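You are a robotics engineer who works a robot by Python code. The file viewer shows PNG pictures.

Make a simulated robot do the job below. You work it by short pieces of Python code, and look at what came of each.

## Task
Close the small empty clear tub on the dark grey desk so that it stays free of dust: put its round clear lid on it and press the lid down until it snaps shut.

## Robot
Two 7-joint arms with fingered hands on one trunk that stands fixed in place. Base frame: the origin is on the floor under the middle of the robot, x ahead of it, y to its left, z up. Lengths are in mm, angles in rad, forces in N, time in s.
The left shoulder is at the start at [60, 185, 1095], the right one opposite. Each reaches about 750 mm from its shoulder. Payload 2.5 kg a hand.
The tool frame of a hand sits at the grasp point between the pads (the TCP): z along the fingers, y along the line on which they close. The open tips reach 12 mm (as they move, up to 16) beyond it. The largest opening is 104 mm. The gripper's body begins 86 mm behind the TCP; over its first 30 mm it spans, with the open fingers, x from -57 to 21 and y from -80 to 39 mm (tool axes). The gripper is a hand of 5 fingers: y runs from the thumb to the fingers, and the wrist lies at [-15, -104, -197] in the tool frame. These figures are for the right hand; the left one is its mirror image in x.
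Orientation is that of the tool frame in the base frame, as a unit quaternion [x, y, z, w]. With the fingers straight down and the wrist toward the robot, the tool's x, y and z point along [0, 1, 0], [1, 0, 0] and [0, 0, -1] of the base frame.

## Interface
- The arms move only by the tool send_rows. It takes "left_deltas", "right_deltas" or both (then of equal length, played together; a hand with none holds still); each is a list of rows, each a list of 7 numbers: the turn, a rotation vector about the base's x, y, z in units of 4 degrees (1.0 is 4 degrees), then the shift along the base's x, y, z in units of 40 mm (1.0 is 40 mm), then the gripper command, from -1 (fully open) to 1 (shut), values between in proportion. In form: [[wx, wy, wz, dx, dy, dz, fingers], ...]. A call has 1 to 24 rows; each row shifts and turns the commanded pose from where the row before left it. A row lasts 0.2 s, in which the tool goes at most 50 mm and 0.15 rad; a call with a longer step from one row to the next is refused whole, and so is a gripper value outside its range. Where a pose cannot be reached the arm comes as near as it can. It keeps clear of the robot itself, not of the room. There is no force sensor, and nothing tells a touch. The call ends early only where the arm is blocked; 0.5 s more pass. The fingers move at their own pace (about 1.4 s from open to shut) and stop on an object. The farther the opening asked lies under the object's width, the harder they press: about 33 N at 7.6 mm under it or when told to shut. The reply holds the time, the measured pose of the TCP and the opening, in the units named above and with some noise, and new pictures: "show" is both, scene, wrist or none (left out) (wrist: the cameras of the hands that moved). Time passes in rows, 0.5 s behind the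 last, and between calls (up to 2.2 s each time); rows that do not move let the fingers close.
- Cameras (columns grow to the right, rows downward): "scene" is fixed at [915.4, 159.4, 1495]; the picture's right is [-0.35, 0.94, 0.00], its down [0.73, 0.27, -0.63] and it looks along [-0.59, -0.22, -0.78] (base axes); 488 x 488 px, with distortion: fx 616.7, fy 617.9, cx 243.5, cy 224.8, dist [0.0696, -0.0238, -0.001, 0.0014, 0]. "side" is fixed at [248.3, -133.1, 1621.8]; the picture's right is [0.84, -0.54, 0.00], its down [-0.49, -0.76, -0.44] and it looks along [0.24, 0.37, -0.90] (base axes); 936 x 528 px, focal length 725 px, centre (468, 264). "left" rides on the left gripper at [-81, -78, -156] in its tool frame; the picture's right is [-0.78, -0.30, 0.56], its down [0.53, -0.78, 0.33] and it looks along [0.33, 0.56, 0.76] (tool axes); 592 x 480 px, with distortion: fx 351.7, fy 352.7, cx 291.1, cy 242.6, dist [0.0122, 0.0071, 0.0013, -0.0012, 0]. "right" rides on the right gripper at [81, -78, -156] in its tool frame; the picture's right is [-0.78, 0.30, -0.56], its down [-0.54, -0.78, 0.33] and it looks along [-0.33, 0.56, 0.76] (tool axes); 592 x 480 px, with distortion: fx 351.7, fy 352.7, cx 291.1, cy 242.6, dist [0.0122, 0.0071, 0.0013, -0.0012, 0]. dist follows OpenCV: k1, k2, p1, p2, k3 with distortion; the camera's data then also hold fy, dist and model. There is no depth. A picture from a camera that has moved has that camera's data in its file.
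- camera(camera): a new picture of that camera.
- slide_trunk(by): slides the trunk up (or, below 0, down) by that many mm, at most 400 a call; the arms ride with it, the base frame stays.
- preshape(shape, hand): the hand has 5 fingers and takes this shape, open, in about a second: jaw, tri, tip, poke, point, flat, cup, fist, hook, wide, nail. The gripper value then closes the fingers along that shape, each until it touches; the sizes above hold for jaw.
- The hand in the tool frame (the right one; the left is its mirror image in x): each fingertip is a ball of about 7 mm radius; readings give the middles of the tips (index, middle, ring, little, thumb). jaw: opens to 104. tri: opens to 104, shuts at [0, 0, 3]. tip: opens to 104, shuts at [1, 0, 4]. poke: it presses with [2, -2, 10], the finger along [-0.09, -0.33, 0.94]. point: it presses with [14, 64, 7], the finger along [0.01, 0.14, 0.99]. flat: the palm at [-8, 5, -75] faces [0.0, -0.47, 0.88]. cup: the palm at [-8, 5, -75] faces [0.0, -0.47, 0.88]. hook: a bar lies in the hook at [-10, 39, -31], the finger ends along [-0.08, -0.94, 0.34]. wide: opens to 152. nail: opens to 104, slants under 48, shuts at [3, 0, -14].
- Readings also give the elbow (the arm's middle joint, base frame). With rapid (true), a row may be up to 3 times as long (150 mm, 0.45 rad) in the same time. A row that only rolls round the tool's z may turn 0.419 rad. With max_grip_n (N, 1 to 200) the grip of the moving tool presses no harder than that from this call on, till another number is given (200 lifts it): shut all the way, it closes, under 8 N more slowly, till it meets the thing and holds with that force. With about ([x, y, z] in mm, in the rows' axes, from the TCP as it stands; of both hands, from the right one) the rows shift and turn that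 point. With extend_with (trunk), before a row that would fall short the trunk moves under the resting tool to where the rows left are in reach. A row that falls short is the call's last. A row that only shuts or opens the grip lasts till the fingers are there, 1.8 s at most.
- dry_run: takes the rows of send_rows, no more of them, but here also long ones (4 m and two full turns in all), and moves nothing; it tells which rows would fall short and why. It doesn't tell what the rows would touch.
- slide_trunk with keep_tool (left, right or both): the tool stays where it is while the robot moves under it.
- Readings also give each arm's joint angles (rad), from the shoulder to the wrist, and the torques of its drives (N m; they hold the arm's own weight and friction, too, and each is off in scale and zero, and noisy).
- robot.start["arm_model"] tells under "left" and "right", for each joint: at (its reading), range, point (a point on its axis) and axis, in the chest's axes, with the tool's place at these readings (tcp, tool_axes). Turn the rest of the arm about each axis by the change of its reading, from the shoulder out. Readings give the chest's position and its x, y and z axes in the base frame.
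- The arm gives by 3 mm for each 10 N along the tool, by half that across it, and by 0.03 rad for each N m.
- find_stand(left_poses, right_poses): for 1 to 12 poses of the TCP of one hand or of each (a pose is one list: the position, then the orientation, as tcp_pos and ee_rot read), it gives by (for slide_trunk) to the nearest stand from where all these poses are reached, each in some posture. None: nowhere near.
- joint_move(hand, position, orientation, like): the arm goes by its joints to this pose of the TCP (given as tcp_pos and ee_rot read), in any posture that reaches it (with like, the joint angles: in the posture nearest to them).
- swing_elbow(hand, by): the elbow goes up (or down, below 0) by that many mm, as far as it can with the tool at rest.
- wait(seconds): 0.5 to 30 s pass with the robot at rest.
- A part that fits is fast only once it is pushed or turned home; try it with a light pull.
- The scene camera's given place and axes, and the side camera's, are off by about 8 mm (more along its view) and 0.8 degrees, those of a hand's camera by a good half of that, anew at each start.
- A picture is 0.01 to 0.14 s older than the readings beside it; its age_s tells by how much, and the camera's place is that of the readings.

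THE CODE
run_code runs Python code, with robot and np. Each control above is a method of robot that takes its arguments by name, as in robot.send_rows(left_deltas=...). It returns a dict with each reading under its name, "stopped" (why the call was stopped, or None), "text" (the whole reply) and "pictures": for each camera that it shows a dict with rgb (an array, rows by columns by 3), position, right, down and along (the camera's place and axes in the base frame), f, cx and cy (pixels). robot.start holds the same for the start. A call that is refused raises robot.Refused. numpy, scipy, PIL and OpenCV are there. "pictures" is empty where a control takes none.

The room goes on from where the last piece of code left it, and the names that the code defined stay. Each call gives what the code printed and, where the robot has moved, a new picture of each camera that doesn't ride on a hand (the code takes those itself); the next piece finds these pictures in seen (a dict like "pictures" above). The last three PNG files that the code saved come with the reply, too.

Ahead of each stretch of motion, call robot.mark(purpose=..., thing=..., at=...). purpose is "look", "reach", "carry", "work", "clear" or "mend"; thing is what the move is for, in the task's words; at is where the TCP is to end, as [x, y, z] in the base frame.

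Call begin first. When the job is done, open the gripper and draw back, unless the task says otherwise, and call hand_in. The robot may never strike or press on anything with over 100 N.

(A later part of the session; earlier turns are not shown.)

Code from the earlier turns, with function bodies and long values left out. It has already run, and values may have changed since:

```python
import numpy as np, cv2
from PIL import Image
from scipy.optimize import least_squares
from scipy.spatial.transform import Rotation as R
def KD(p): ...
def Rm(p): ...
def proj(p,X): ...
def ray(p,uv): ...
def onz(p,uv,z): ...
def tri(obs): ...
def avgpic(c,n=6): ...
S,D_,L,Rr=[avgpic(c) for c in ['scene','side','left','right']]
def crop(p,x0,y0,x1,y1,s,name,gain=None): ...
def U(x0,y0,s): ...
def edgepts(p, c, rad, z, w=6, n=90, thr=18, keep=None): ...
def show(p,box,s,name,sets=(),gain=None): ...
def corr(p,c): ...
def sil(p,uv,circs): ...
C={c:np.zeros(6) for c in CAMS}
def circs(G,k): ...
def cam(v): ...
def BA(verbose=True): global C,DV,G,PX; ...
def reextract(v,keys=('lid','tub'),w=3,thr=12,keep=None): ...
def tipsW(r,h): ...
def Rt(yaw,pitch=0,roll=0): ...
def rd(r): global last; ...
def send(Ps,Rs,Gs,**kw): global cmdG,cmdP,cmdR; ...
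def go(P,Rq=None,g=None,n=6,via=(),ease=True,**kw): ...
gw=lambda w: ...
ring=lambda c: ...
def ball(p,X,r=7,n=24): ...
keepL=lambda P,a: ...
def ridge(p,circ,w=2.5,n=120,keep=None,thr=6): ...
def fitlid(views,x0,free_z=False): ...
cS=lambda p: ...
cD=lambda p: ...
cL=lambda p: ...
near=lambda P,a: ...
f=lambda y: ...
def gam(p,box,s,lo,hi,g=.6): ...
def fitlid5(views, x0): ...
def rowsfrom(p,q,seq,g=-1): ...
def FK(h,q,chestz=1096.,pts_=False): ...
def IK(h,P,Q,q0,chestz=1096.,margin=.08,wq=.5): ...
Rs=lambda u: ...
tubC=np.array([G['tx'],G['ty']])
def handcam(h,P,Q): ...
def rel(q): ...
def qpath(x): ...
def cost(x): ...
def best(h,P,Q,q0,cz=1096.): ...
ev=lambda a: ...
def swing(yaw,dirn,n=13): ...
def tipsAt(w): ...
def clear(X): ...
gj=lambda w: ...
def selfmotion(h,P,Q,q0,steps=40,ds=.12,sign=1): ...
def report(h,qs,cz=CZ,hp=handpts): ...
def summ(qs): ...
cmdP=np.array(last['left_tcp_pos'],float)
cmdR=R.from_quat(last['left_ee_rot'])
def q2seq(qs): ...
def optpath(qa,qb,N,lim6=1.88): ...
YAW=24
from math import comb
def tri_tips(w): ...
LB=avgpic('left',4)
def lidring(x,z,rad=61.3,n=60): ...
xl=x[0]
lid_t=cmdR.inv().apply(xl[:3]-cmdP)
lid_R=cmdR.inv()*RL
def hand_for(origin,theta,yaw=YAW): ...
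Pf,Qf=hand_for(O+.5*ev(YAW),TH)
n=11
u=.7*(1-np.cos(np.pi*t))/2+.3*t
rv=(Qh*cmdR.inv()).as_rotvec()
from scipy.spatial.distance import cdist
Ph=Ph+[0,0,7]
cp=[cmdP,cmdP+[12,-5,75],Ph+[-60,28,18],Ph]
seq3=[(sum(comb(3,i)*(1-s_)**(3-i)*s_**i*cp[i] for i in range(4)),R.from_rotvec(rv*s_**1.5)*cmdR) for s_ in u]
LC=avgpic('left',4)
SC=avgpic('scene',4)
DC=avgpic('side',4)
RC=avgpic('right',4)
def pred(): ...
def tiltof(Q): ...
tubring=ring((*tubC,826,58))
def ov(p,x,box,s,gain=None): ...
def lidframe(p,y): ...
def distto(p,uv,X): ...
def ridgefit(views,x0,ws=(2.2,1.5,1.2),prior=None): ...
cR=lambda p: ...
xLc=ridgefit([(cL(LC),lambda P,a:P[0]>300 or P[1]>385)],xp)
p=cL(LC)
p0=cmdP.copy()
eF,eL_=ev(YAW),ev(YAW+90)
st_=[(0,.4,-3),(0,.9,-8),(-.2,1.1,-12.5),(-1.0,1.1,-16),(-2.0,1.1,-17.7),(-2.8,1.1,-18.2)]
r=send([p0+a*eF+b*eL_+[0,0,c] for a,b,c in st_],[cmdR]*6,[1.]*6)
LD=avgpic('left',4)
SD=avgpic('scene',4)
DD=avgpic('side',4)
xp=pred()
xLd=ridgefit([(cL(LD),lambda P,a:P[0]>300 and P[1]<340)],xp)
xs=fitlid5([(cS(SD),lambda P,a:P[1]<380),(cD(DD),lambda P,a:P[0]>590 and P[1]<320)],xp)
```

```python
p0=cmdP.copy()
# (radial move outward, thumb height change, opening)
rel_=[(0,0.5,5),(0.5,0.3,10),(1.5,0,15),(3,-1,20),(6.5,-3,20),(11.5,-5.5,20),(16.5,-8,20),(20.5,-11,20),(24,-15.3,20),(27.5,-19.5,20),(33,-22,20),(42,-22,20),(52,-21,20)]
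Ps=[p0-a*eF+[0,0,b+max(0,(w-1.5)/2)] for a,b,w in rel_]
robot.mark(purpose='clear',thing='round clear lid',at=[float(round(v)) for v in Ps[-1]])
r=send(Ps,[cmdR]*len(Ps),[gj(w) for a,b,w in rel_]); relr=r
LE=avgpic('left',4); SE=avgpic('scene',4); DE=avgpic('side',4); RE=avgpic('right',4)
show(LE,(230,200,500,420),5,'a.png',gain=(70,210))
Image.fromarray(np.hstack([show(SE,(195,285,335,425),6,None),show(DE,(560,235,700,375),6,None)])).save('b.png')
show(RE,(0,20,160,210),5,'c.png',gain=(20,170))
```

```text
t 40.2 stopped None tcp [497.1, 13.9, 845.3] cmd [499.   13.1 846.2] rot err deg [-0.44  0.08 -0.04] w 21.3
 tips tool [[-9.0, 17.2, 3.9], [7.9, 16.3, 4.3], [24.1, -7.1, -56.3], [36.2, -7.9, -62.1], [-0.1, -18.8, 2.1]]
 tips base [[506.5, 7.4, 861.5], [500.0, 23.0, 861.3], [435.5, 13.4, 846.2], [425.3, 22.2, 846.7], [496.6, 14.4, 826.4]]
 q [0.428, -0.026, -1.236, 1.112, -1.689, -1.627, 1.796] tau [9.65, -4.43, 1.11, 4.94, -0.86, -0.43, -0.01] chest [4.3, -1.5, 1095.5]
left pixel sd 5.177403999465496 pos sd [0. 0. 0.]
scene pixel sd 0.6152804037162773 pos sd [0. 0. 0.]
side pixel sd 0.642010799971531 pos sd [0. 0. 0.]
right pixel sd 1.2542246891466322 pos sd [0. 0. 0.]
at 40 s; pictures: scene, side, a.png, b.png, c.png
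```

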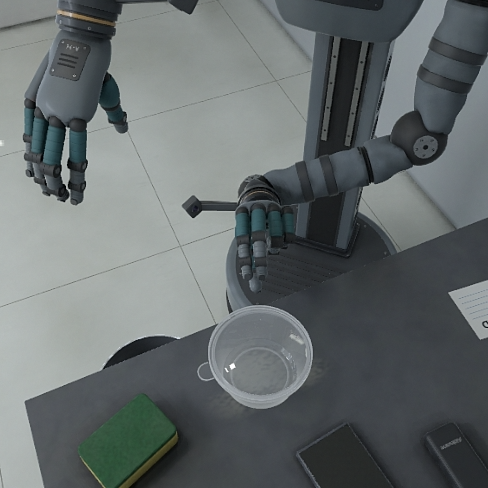

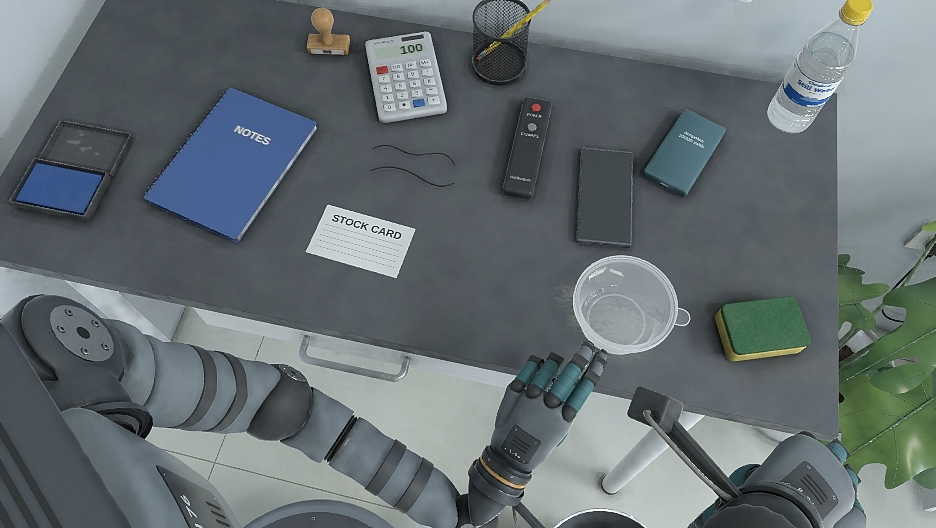

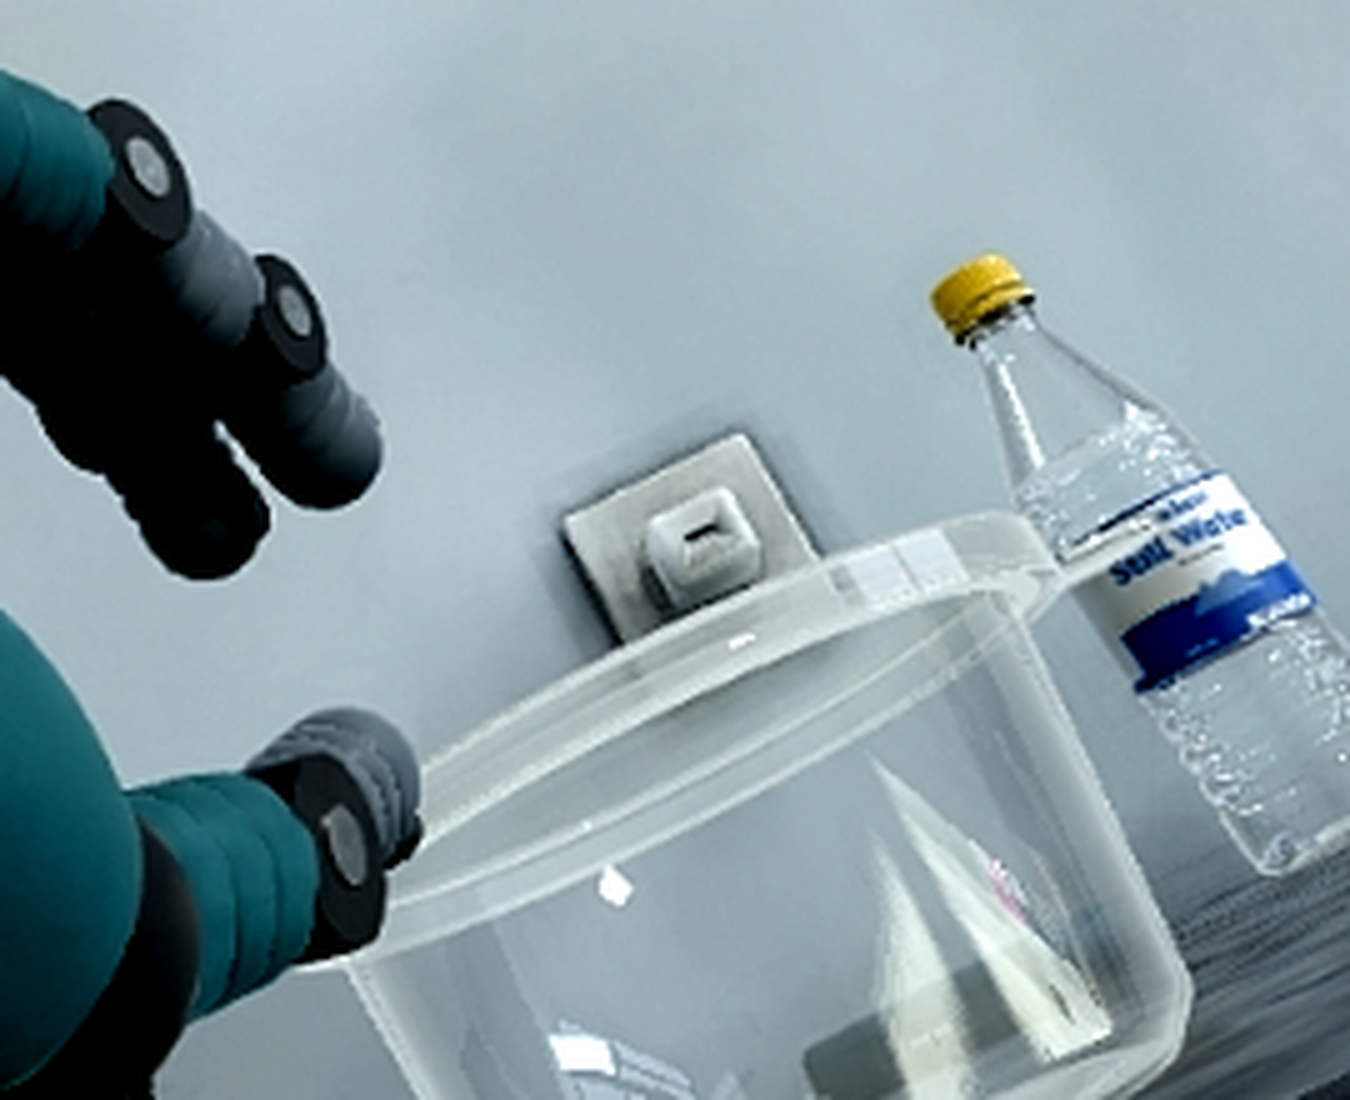

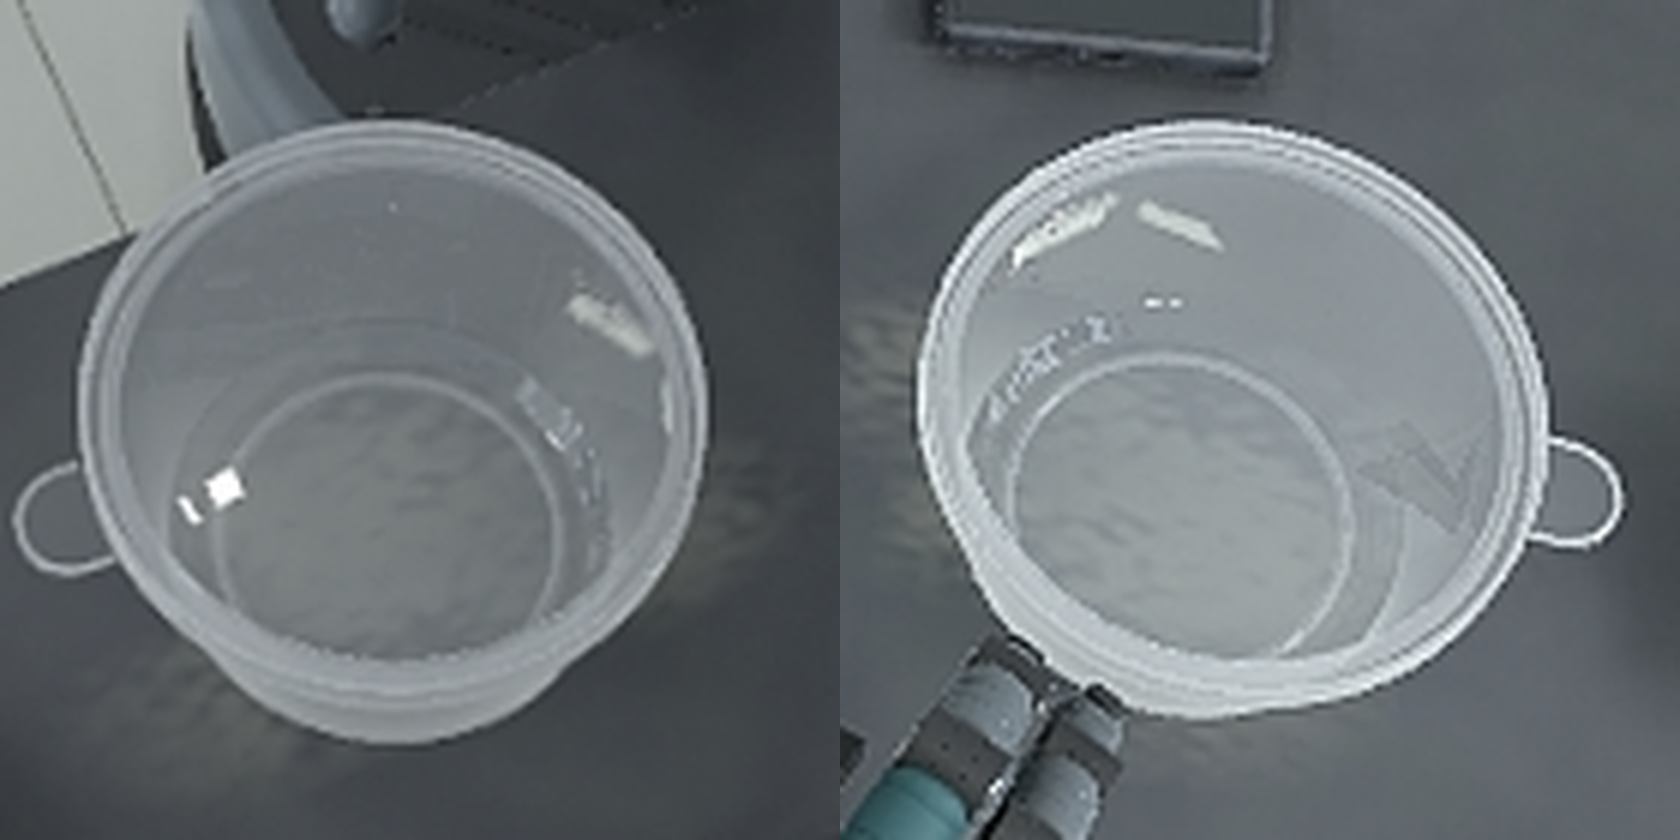

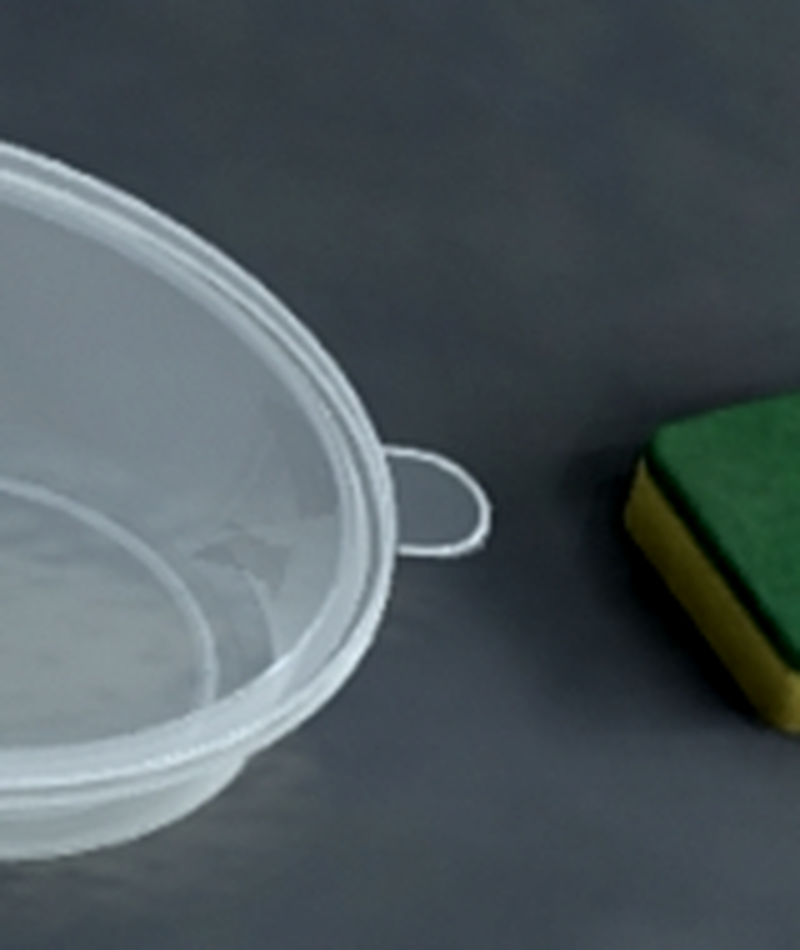

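```python
LE=avgpic('left',10)
xE=fitlid5([(cS(SE),lambda P,a:P[1]<388),(cD(DE),lambda P,a:P[1]<325 or P[0]>655)],[582.5,52,826,0,0]); print('S+D sil',xE[:3])
xLe=ridgefit([(cL(LE),lambda P,a:P[0]>318)],xE[0]); print('L ridge',xLe[:3])
def tubbase(views,x0):
    x=np.array(x0,float)
    for w in (3,2):
        ee=[(p,ridge(p,(*x,770.8,35.),w=w,thr=3)) for p in views]
        s=least_squares(lambda y:np.concatenate([sil(p,e,[(y[0],y[1],770.8,y[2])]) for p,e in ee]),[*x,35.],loss='cauchy',f_scale=.4); x=s.x[:2]
    return s.x.round(2),[len(e) for p,e in ee]
print('tub base ring start',tubbase([cS(S),cD(D_)],tubC),'now',tubbase([cS(SE),cD(DE)],[582.5,52]))
p=cL(LE)
show(LE,(290,290,470,410),8,'a.png',[(proj(p,lidring(xLe[0],z,60.8)),(255,0,0)) for z in (.1,6.4)],gain=(110,200))
Image.fromarray(gam(LE,(400,295,460,345),20,100,200,1)).save('b.png')
```

```text
left pixel sd 5.353327011899849 pos sd [0.00000000e+00 1.42108547e-14 1.13686838e-13]
S+D sil (array([ 5.8321e+02,  5.1420e+01,  8.2513e+02, -4.0000e-02,  1.4000e-01]), array([0.07, 0.06, 0.09, 0.23, 0.18]), np.float64(0.10360256452098504))
L ridge (array([5.8043e+02, 5.0280e+01, 8.2588e+02, 2.8000e-01, 1.8000e-01]), np.float64(0.11), [59, 59])
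tub base ring start (array([584.93,  52.69,  35.54]), [99, 103]) now (array([583.11,  51.46,  35.52]), [102, 103])
at 40 s; pictures: a.png, b.png
```

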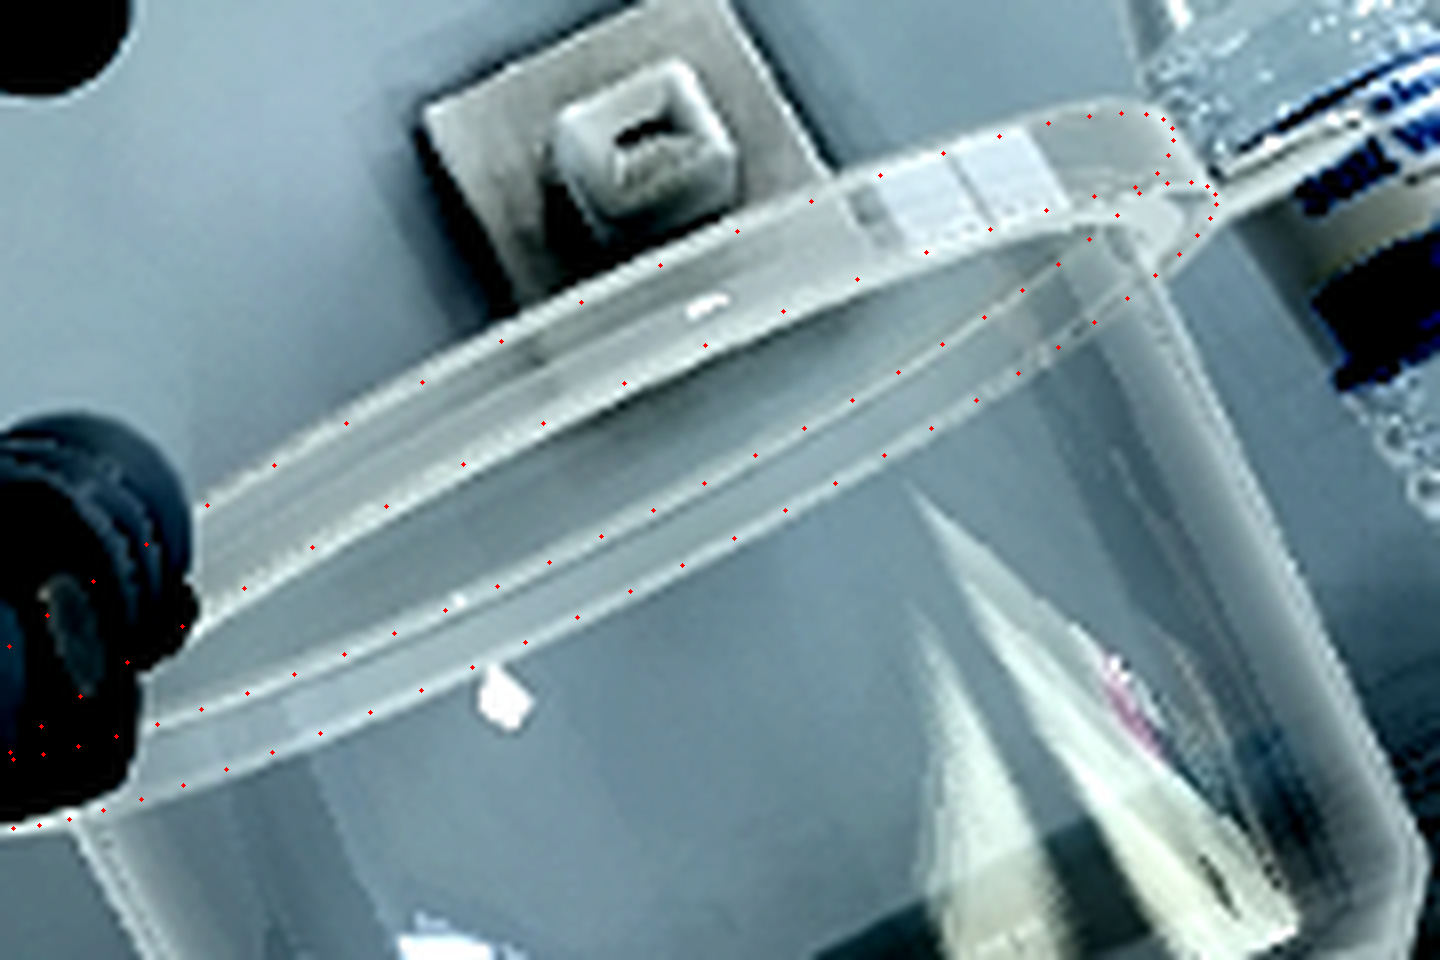

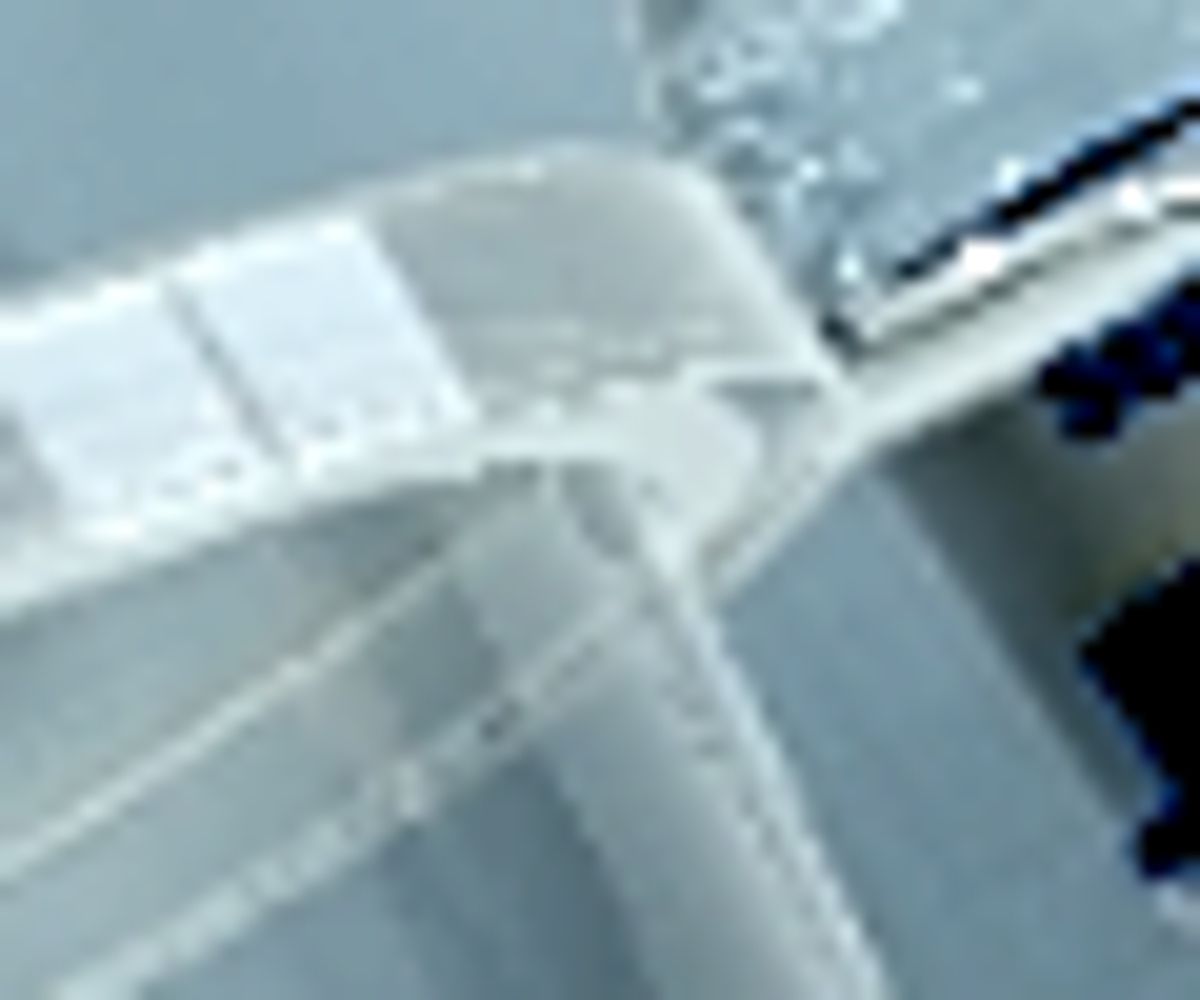

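```python
lidT=np.array([583.2,51.4,832.6])
rP=np.array(last['right_tcp_pos'],float); rR=R.from_quat(last['right_ee_rot'])
RY=20; Rpress=Rt(RY); kn=np.array([-10,12,-12.])
Pc=lidT-Rpress.apply(kn); print('contact TCP',Pc)
n=11; t=np.arange(1,n+1)/n; u=.7*(1-np.cos(np.pi*t))/2+.3*t
cp=[rP,rP+[40,70,0],Pc+[5,-15,130],Pc+[0,0,16]]; rv=(Rpress*rR.inv()).as_rotvec()
seqR=[(sum(comb(3,i)*(1-s_)**(3-i)*s_**i*cp[i] for i in range(4)),R.from_rotvec(rv*s_)*rR) for s_ in u]
Pl=cmdP+[-75,2,4]; ul_=(1-np.cos(np.pi*np.clip(t*1.8,0,1)))/2
seqL=[(cmdP+(Pl-cmdP)*s_,cmdR) for s_ in ul_]
print([np.round(s_[0]).tolist() for s_ in seqR])
print(robot.dry_run(left_deltas=rowsfrom(cmdP,cmdR,seqL+[(Pl,cmdR)],gj(21)),right_deltas=rowsfrom(rP,rR,seqR+[(Pc-[0,0,18],Rpress)],1.))['text'])
print(proj(handcam('left',Pl,cmdR),[lidT,lidT+61*ev(-45),lidT+61*ev(135)]))
robot.mark(purpose='reach',thing='round clear lid',at=[float(round(v)) for v in Pc])
r=robot.preshape(shape='fist',hand='right'); last=r; print(r['right_tcp_pos'],r['right_fingertips'],r['right_gripper_width'])
SF=avgpic('scene',3); RF=avgpic('right',3); Q=R.from_quat(r['right_ee_rot']); X=np.array(r['right_tcp_pos'])+Q.apply(kn-[0,0,8])
Image.fromarray(np.hstack([show(SF,(10,60,150,220),5,None,[(ball(cS(SF),X,8),(255,0,0))]),show(RF,(220,170,490,437),3,None,[(ball(cR(RF),X,8),(255,0,0))],gain=(0,160))[:800]])).save('a.png')
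```

```text
contact TCP [568.50348712  56.69268449 820.6       ]
[[502.0, -172.0, 987.0], [510.0, -155.0, 986.0], [520.0, -130.0, 983.0], [532.0, -98.0, 975.0], [544.0, -60.0, 963.0], [554.0, -23.0, 945.0], [562.0, 9.0, 922.0], [567.0, 32.0, 897.0], [569.0, 47.0, 872.0], [569.0, 54.0, 850.0], [569.0, 57.0, 837.0]]
every row is in reach
left fingertips at the last pose, as now bent (base frame): [[432.0, 8.0, 866.0], [425.0, 24.0, 867.0], [361.0, 15.0, 851.0], [351.0, 23.0, 851.0], [422.0, 15.0, 831.0]]
right fingertips at the last pose, as now bent (base frame): [[620.0, 84.0, 800.0], [627.0, 68.0, 799.0], [633.0, 53.0, 803.0], [636.0, 38.0, 822.0], [512.0, 38.0, 801.0]]
[[420.03230565 331.89785782]
 [483.96370303 299.96297337]
 [355.97855201 364.12365511]]
[496.7, -180.9, 987.5] [[6.4, -7.6, -53.7], [-9.0, -7.2, -55.1], [-25.2, -9.3, -59.0], [-37.0, -10.6, -62.4], [20.6, 21.2, -19.8]] 0.0
scene pixel sd 0.5482316528627615 pos sd [0. 0. 0.]
right pixel sd 3.9171416418513836 pos sd [0. 0. 0.]
at 42 s; pictures: scene, side, a.png
```

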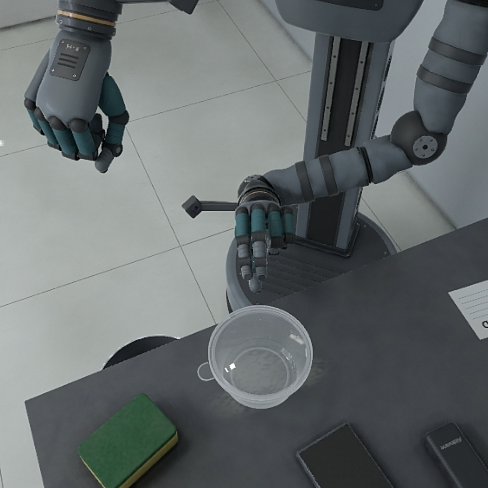

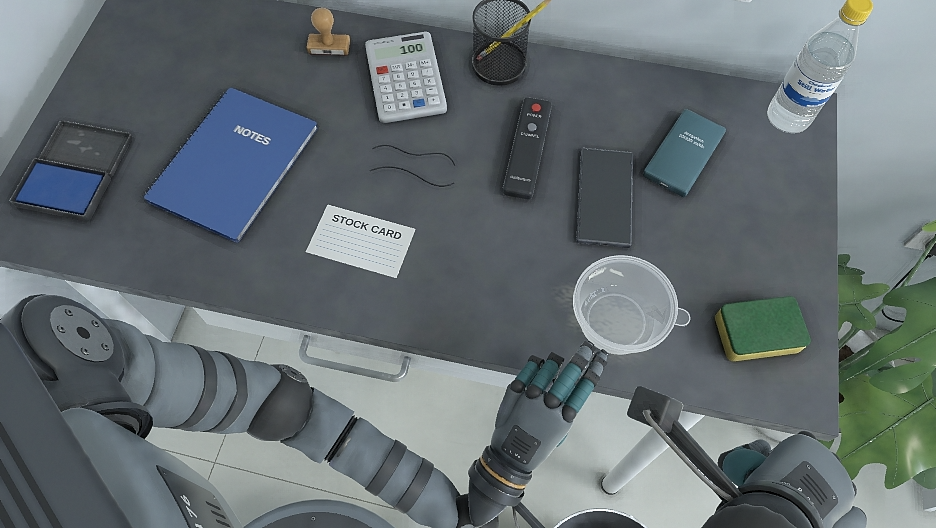

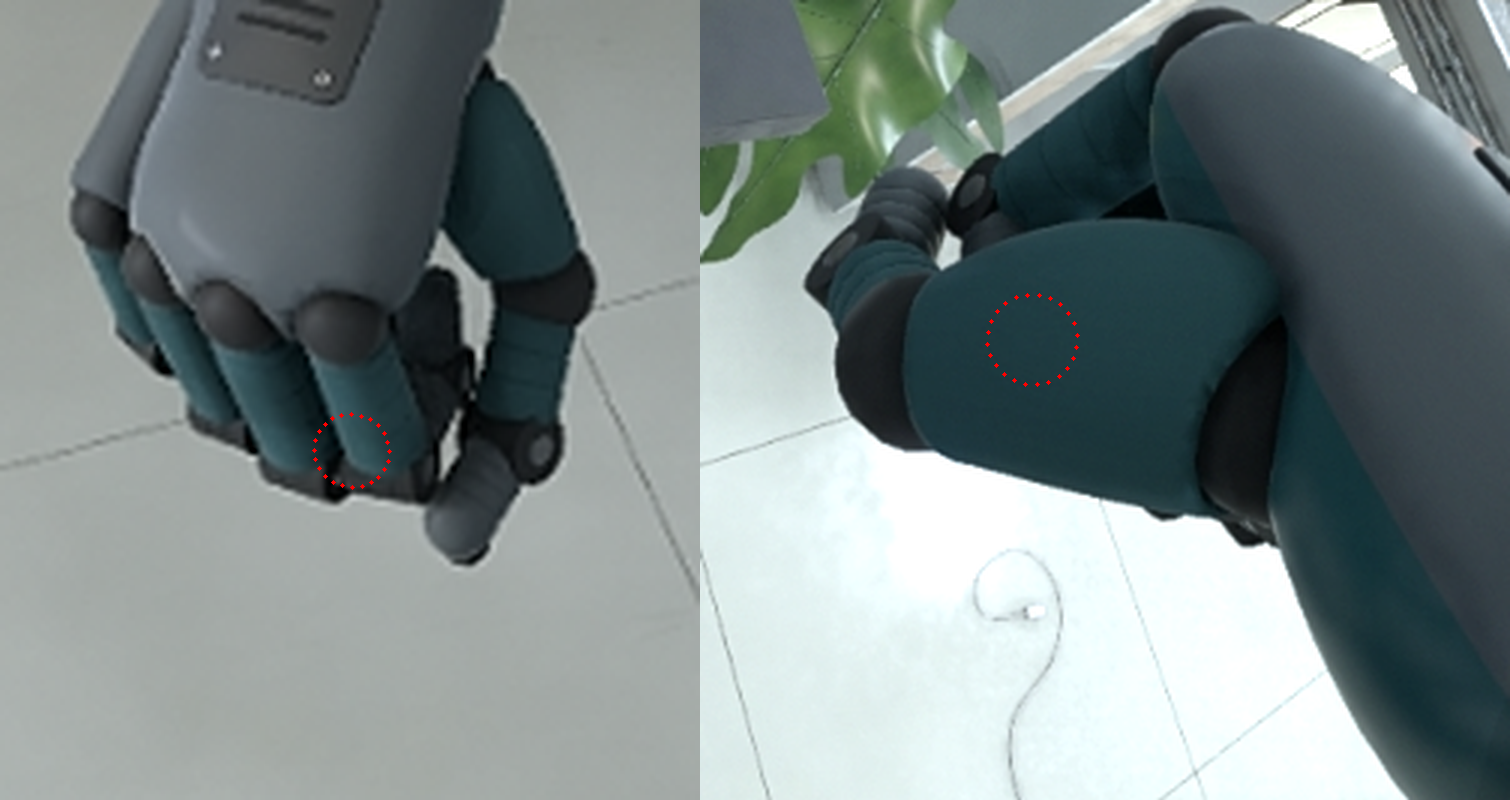

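```python
k1,k2=U(10,60,5),U(220,170,3); Pr=np.array(r['right_tcp_pos'])
tool=lambda X:np.round(Q.inv().apply(X-Pr),1)
for nm,a_,b_ in [('index PIP cap',k1(428,470),k2(978-700,186)),('index MCP',k1(338,325),k2(1207-700,62)),('thumb tip',k1(458,525),k2(908-700,203)),('thumb IP',k1(515,452),k2(862-700,275))]:
    X,e=tri([(cS(SF),np.array(a_)),(cR(RF),np.array(b_))]); print(nm,tool(X),e)
def onx(p,uv,xt):
    d=Q.inv().apply(ray(p,uv)[0]); o=Q.inv().apply(p['position']-Pr); return np.round(o+d*(xt-o[0])/d[0],1)
for xt in (4,7,10): print('index PIP',onx(cS(SF),k1(385,470),xt),'middle PIP',onx(cS(SF),k1(300,468),xt-18), 'middle MCP',onx(cS(SF),k1(228,315),xt-18))
Image.fromarray(np.hstack([gam(SF,(35,110,135,180),9,10,170,.7),gam(RF,(260,190,370,280),7,0,140,.6)])).save('a.png')
DF=avgpic('side',3); show(DF,(690,400,890,528),6,'b.png')
```

```text
index PIP cap [ 17.3  22.3 -33. ] [array([-0.3, -0.2]), array([-0.6, -0.1])]
index MCP [ 10.9  29.2 -76.9] [array([0.5, 0.4]), array([1.5, 0.3])]
thumb tip [ 21.5  22.4 -17.8] [array([-0.2, -0.1]), array([-0.5, -0.1])]
thumb IP [ 25.9   1.9 -22.6] [array([0.1, 0. ]), array([0.2, 0. ])]
index PIP [  4.   19.6 -25.8] middle PIP [-14.   25.1 -25.2] middle MCP [-14.   32.1 -74.7]
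index PIP [  7.   23.2 -30. ] middle PIP [-11.   28.5 -29.3] middle MCP [-11.   35.4 -78.4]
index PIP [ 10.   26.8 -34.3] middle PIP [ -8.   31.9 -33.3] middle MCP [ -8.   38.7 -82.1]
side pixel sd 0.5734443522365164 pos sd [2.84217094e-14 0.00000000e+00 0.00000000e+00]
at 42 s; pictures: a.png, b.png
```

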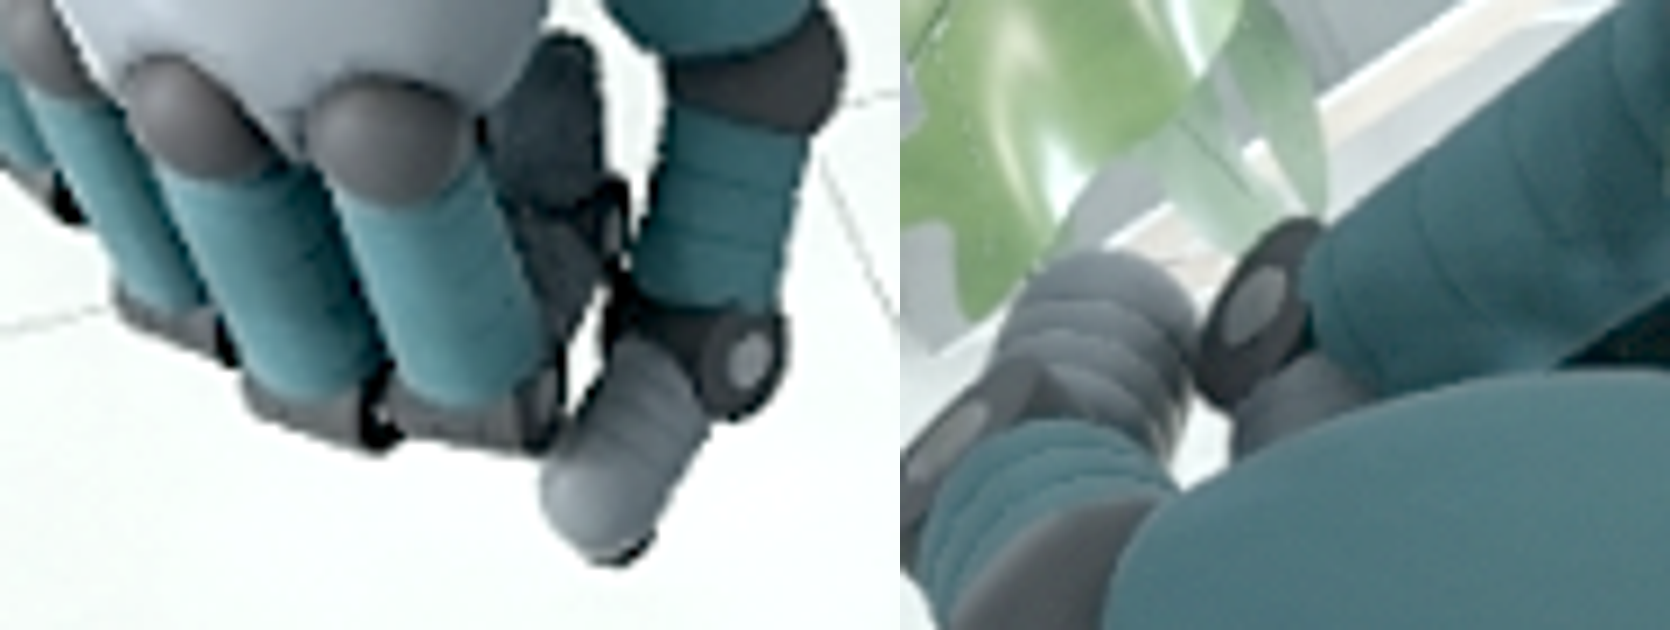

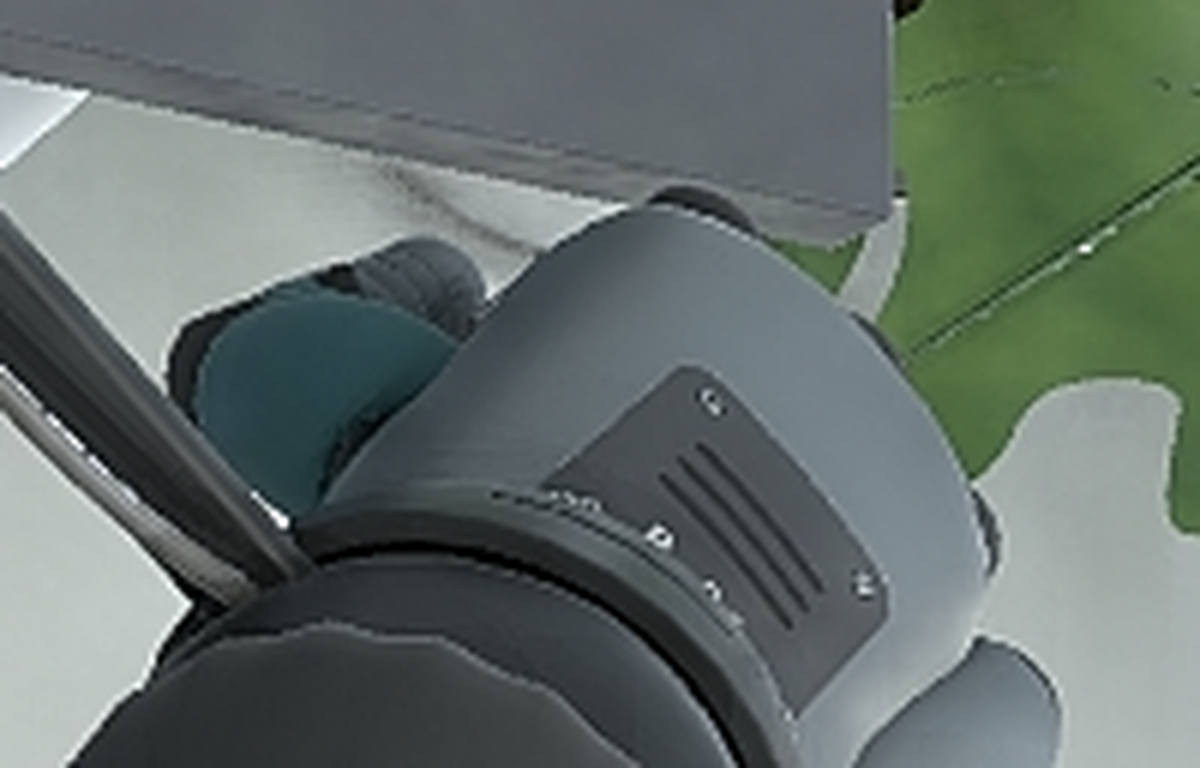

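```python
rP=np.array(last['right_tcp_pos'],float); rR=R.from_quat(last['right_ee_rot'])
Rpress=Rt(12,0,17)
kn=np.array([[-10,27,-30,8],[8,22,-32,8],[-27,22,-34,7.5],[21,21.5,-19.5,7.5],[23,2,-23,8]])
low=Rpress.apply(kn[:,:3]); low[:,2]-=kn[:,3]; print(low.round(1))
Pc=np.r_[lidT[:2]-(low[0,:2]*.8+low[3,:2]*.1+low[1,:2]*.1),lidT[2]-low[:,2].min()]; print('contact TCP',Pc)
cp=[rP,rP+[40,70,0],Pc+[5,-15,130],Pc+[0,0,12]]; rv=(Rpress*rR.inv()).as_rotvec()
seqR=[(sum(comb(3,i)*(1-s_)**(3-i)*s_**i*cp[i] for i in range(4)),R.from_rotvec(rv*s_)*rR) for s_ in u]
rowsL=rowsfrom(cmdP,cmdR,seqL,gj(21)); rowsR=rowsfrom(rP,rR,seqR,-1.)
d=robot.dry_run(left_deltas=rowsfrom(cmdP,cmdR,seqL+[(Pl,cmdR)],gj(21)),right_deltas=rowsfrom(rP,rR,seqR+[(Pc-[0,0,18],Rpress)],-1.)); print(d['text'][:100])
def rr(r):
    global last; last=r; Q=R.from_quat(r['right_ee_rot'])
    print('t',r['time'],r['stopped'],'tcp',r['right_tcp_pos'],'cmd',rP.round(1),'rot err',(Q*rR.inv()).as_rotvec(degrees=True).round(2),[l for l in r['text'].split('\n') if 'reach' in l or 'block' in l])
    print(' tips',r['right_fingertips'],'\n q',r['right_joint angles'],'tau',r['right_joint torques'],'chest',r['chest position'],'left',r['left_tcp_pos'])
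if 'every row' in d['text']:
    robot.mark(purpose='reach',thing='round clear lid',at=[float(round(v)) for v in Pc])
    r=robot.send_rows(left_deltas=rowsL,right_deltas=rowsR); cmdP=Pl.copy(); rP,rR=seqR[-1]; rr(r); hovR=r
    LG=avgpic('left',10); SG=avgpic('scene',4); DG=avgpic('side',4); RG=avgpic('right',4)
    Xk=np.array(r['right_tcp_pos'])+R.from_quat(r['right_ee_rot']).apply(kn[:,:3])
    show(LG,(330,230,510,400),7,'a.png',[(ball(cL(LG),X,k),(255,0,0)) for X,k in zip(Xk,kn[:,3])],gain=(20,200))
    show(SG,(180,260,340,420),6,'b.png',[(ball(cS(SG),X,k),(255,0,0)) for X,k in zip(Xk,kn[:,3])])
    show(RG,(0,0,592,480),2,'c.png')
```

```text
[[ 30.2 -12.3  17.8]
 [ 21.9   2.9  24.9]
 [ 29.  -30.4  17.1]
 [ 18.   18.5  17.3]
 [ -1.2  15.4  20.7]]
contact TCP [555.03109688  59.11166352 815.47967432]
every row is in reach
left fingertips at the last pose, as now bent (base frame): [[432.0, 8.0, 866.
t 45.0 None tcp [553.4, 60.9, 828.8] cmd [555.   59.1 827.5] rot err [ 0.27 -0.19 -0.13] []
 tips [[6.2, -5.9, -56.6], [-9.4, -7.0, -56.9], [-25.0, -10.2, -62.6], [-36.6, -10.2, -66.1], [19.3, 18.9, -20.2]] 
 q [1.164, 0.255, -1.248, 1.333, -2.316, 1.028, -2.183] tau [11.33, -0.43, 5.71, 2.28, -0.32, -0.6, -0.02] chest [3.9, -0.6, 1096.4] left [423.6, 15.4, 851.0]
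left pixel sd 4.507660391753489 pos sd [5.68434189e-14 1.42108547e-14 0.00000000e+00]
scene pixel sd 0.6148629952387398 pos sd [0. 0. 0.]
side pixel sd 0.6433227996679272 pos sd [0. 0. 0.]
right pixel sd 1.769817622785169 pos sd [0. 0. 0.]
at 45 s; pictures: scene, side, a.png, b.png, c.png
```

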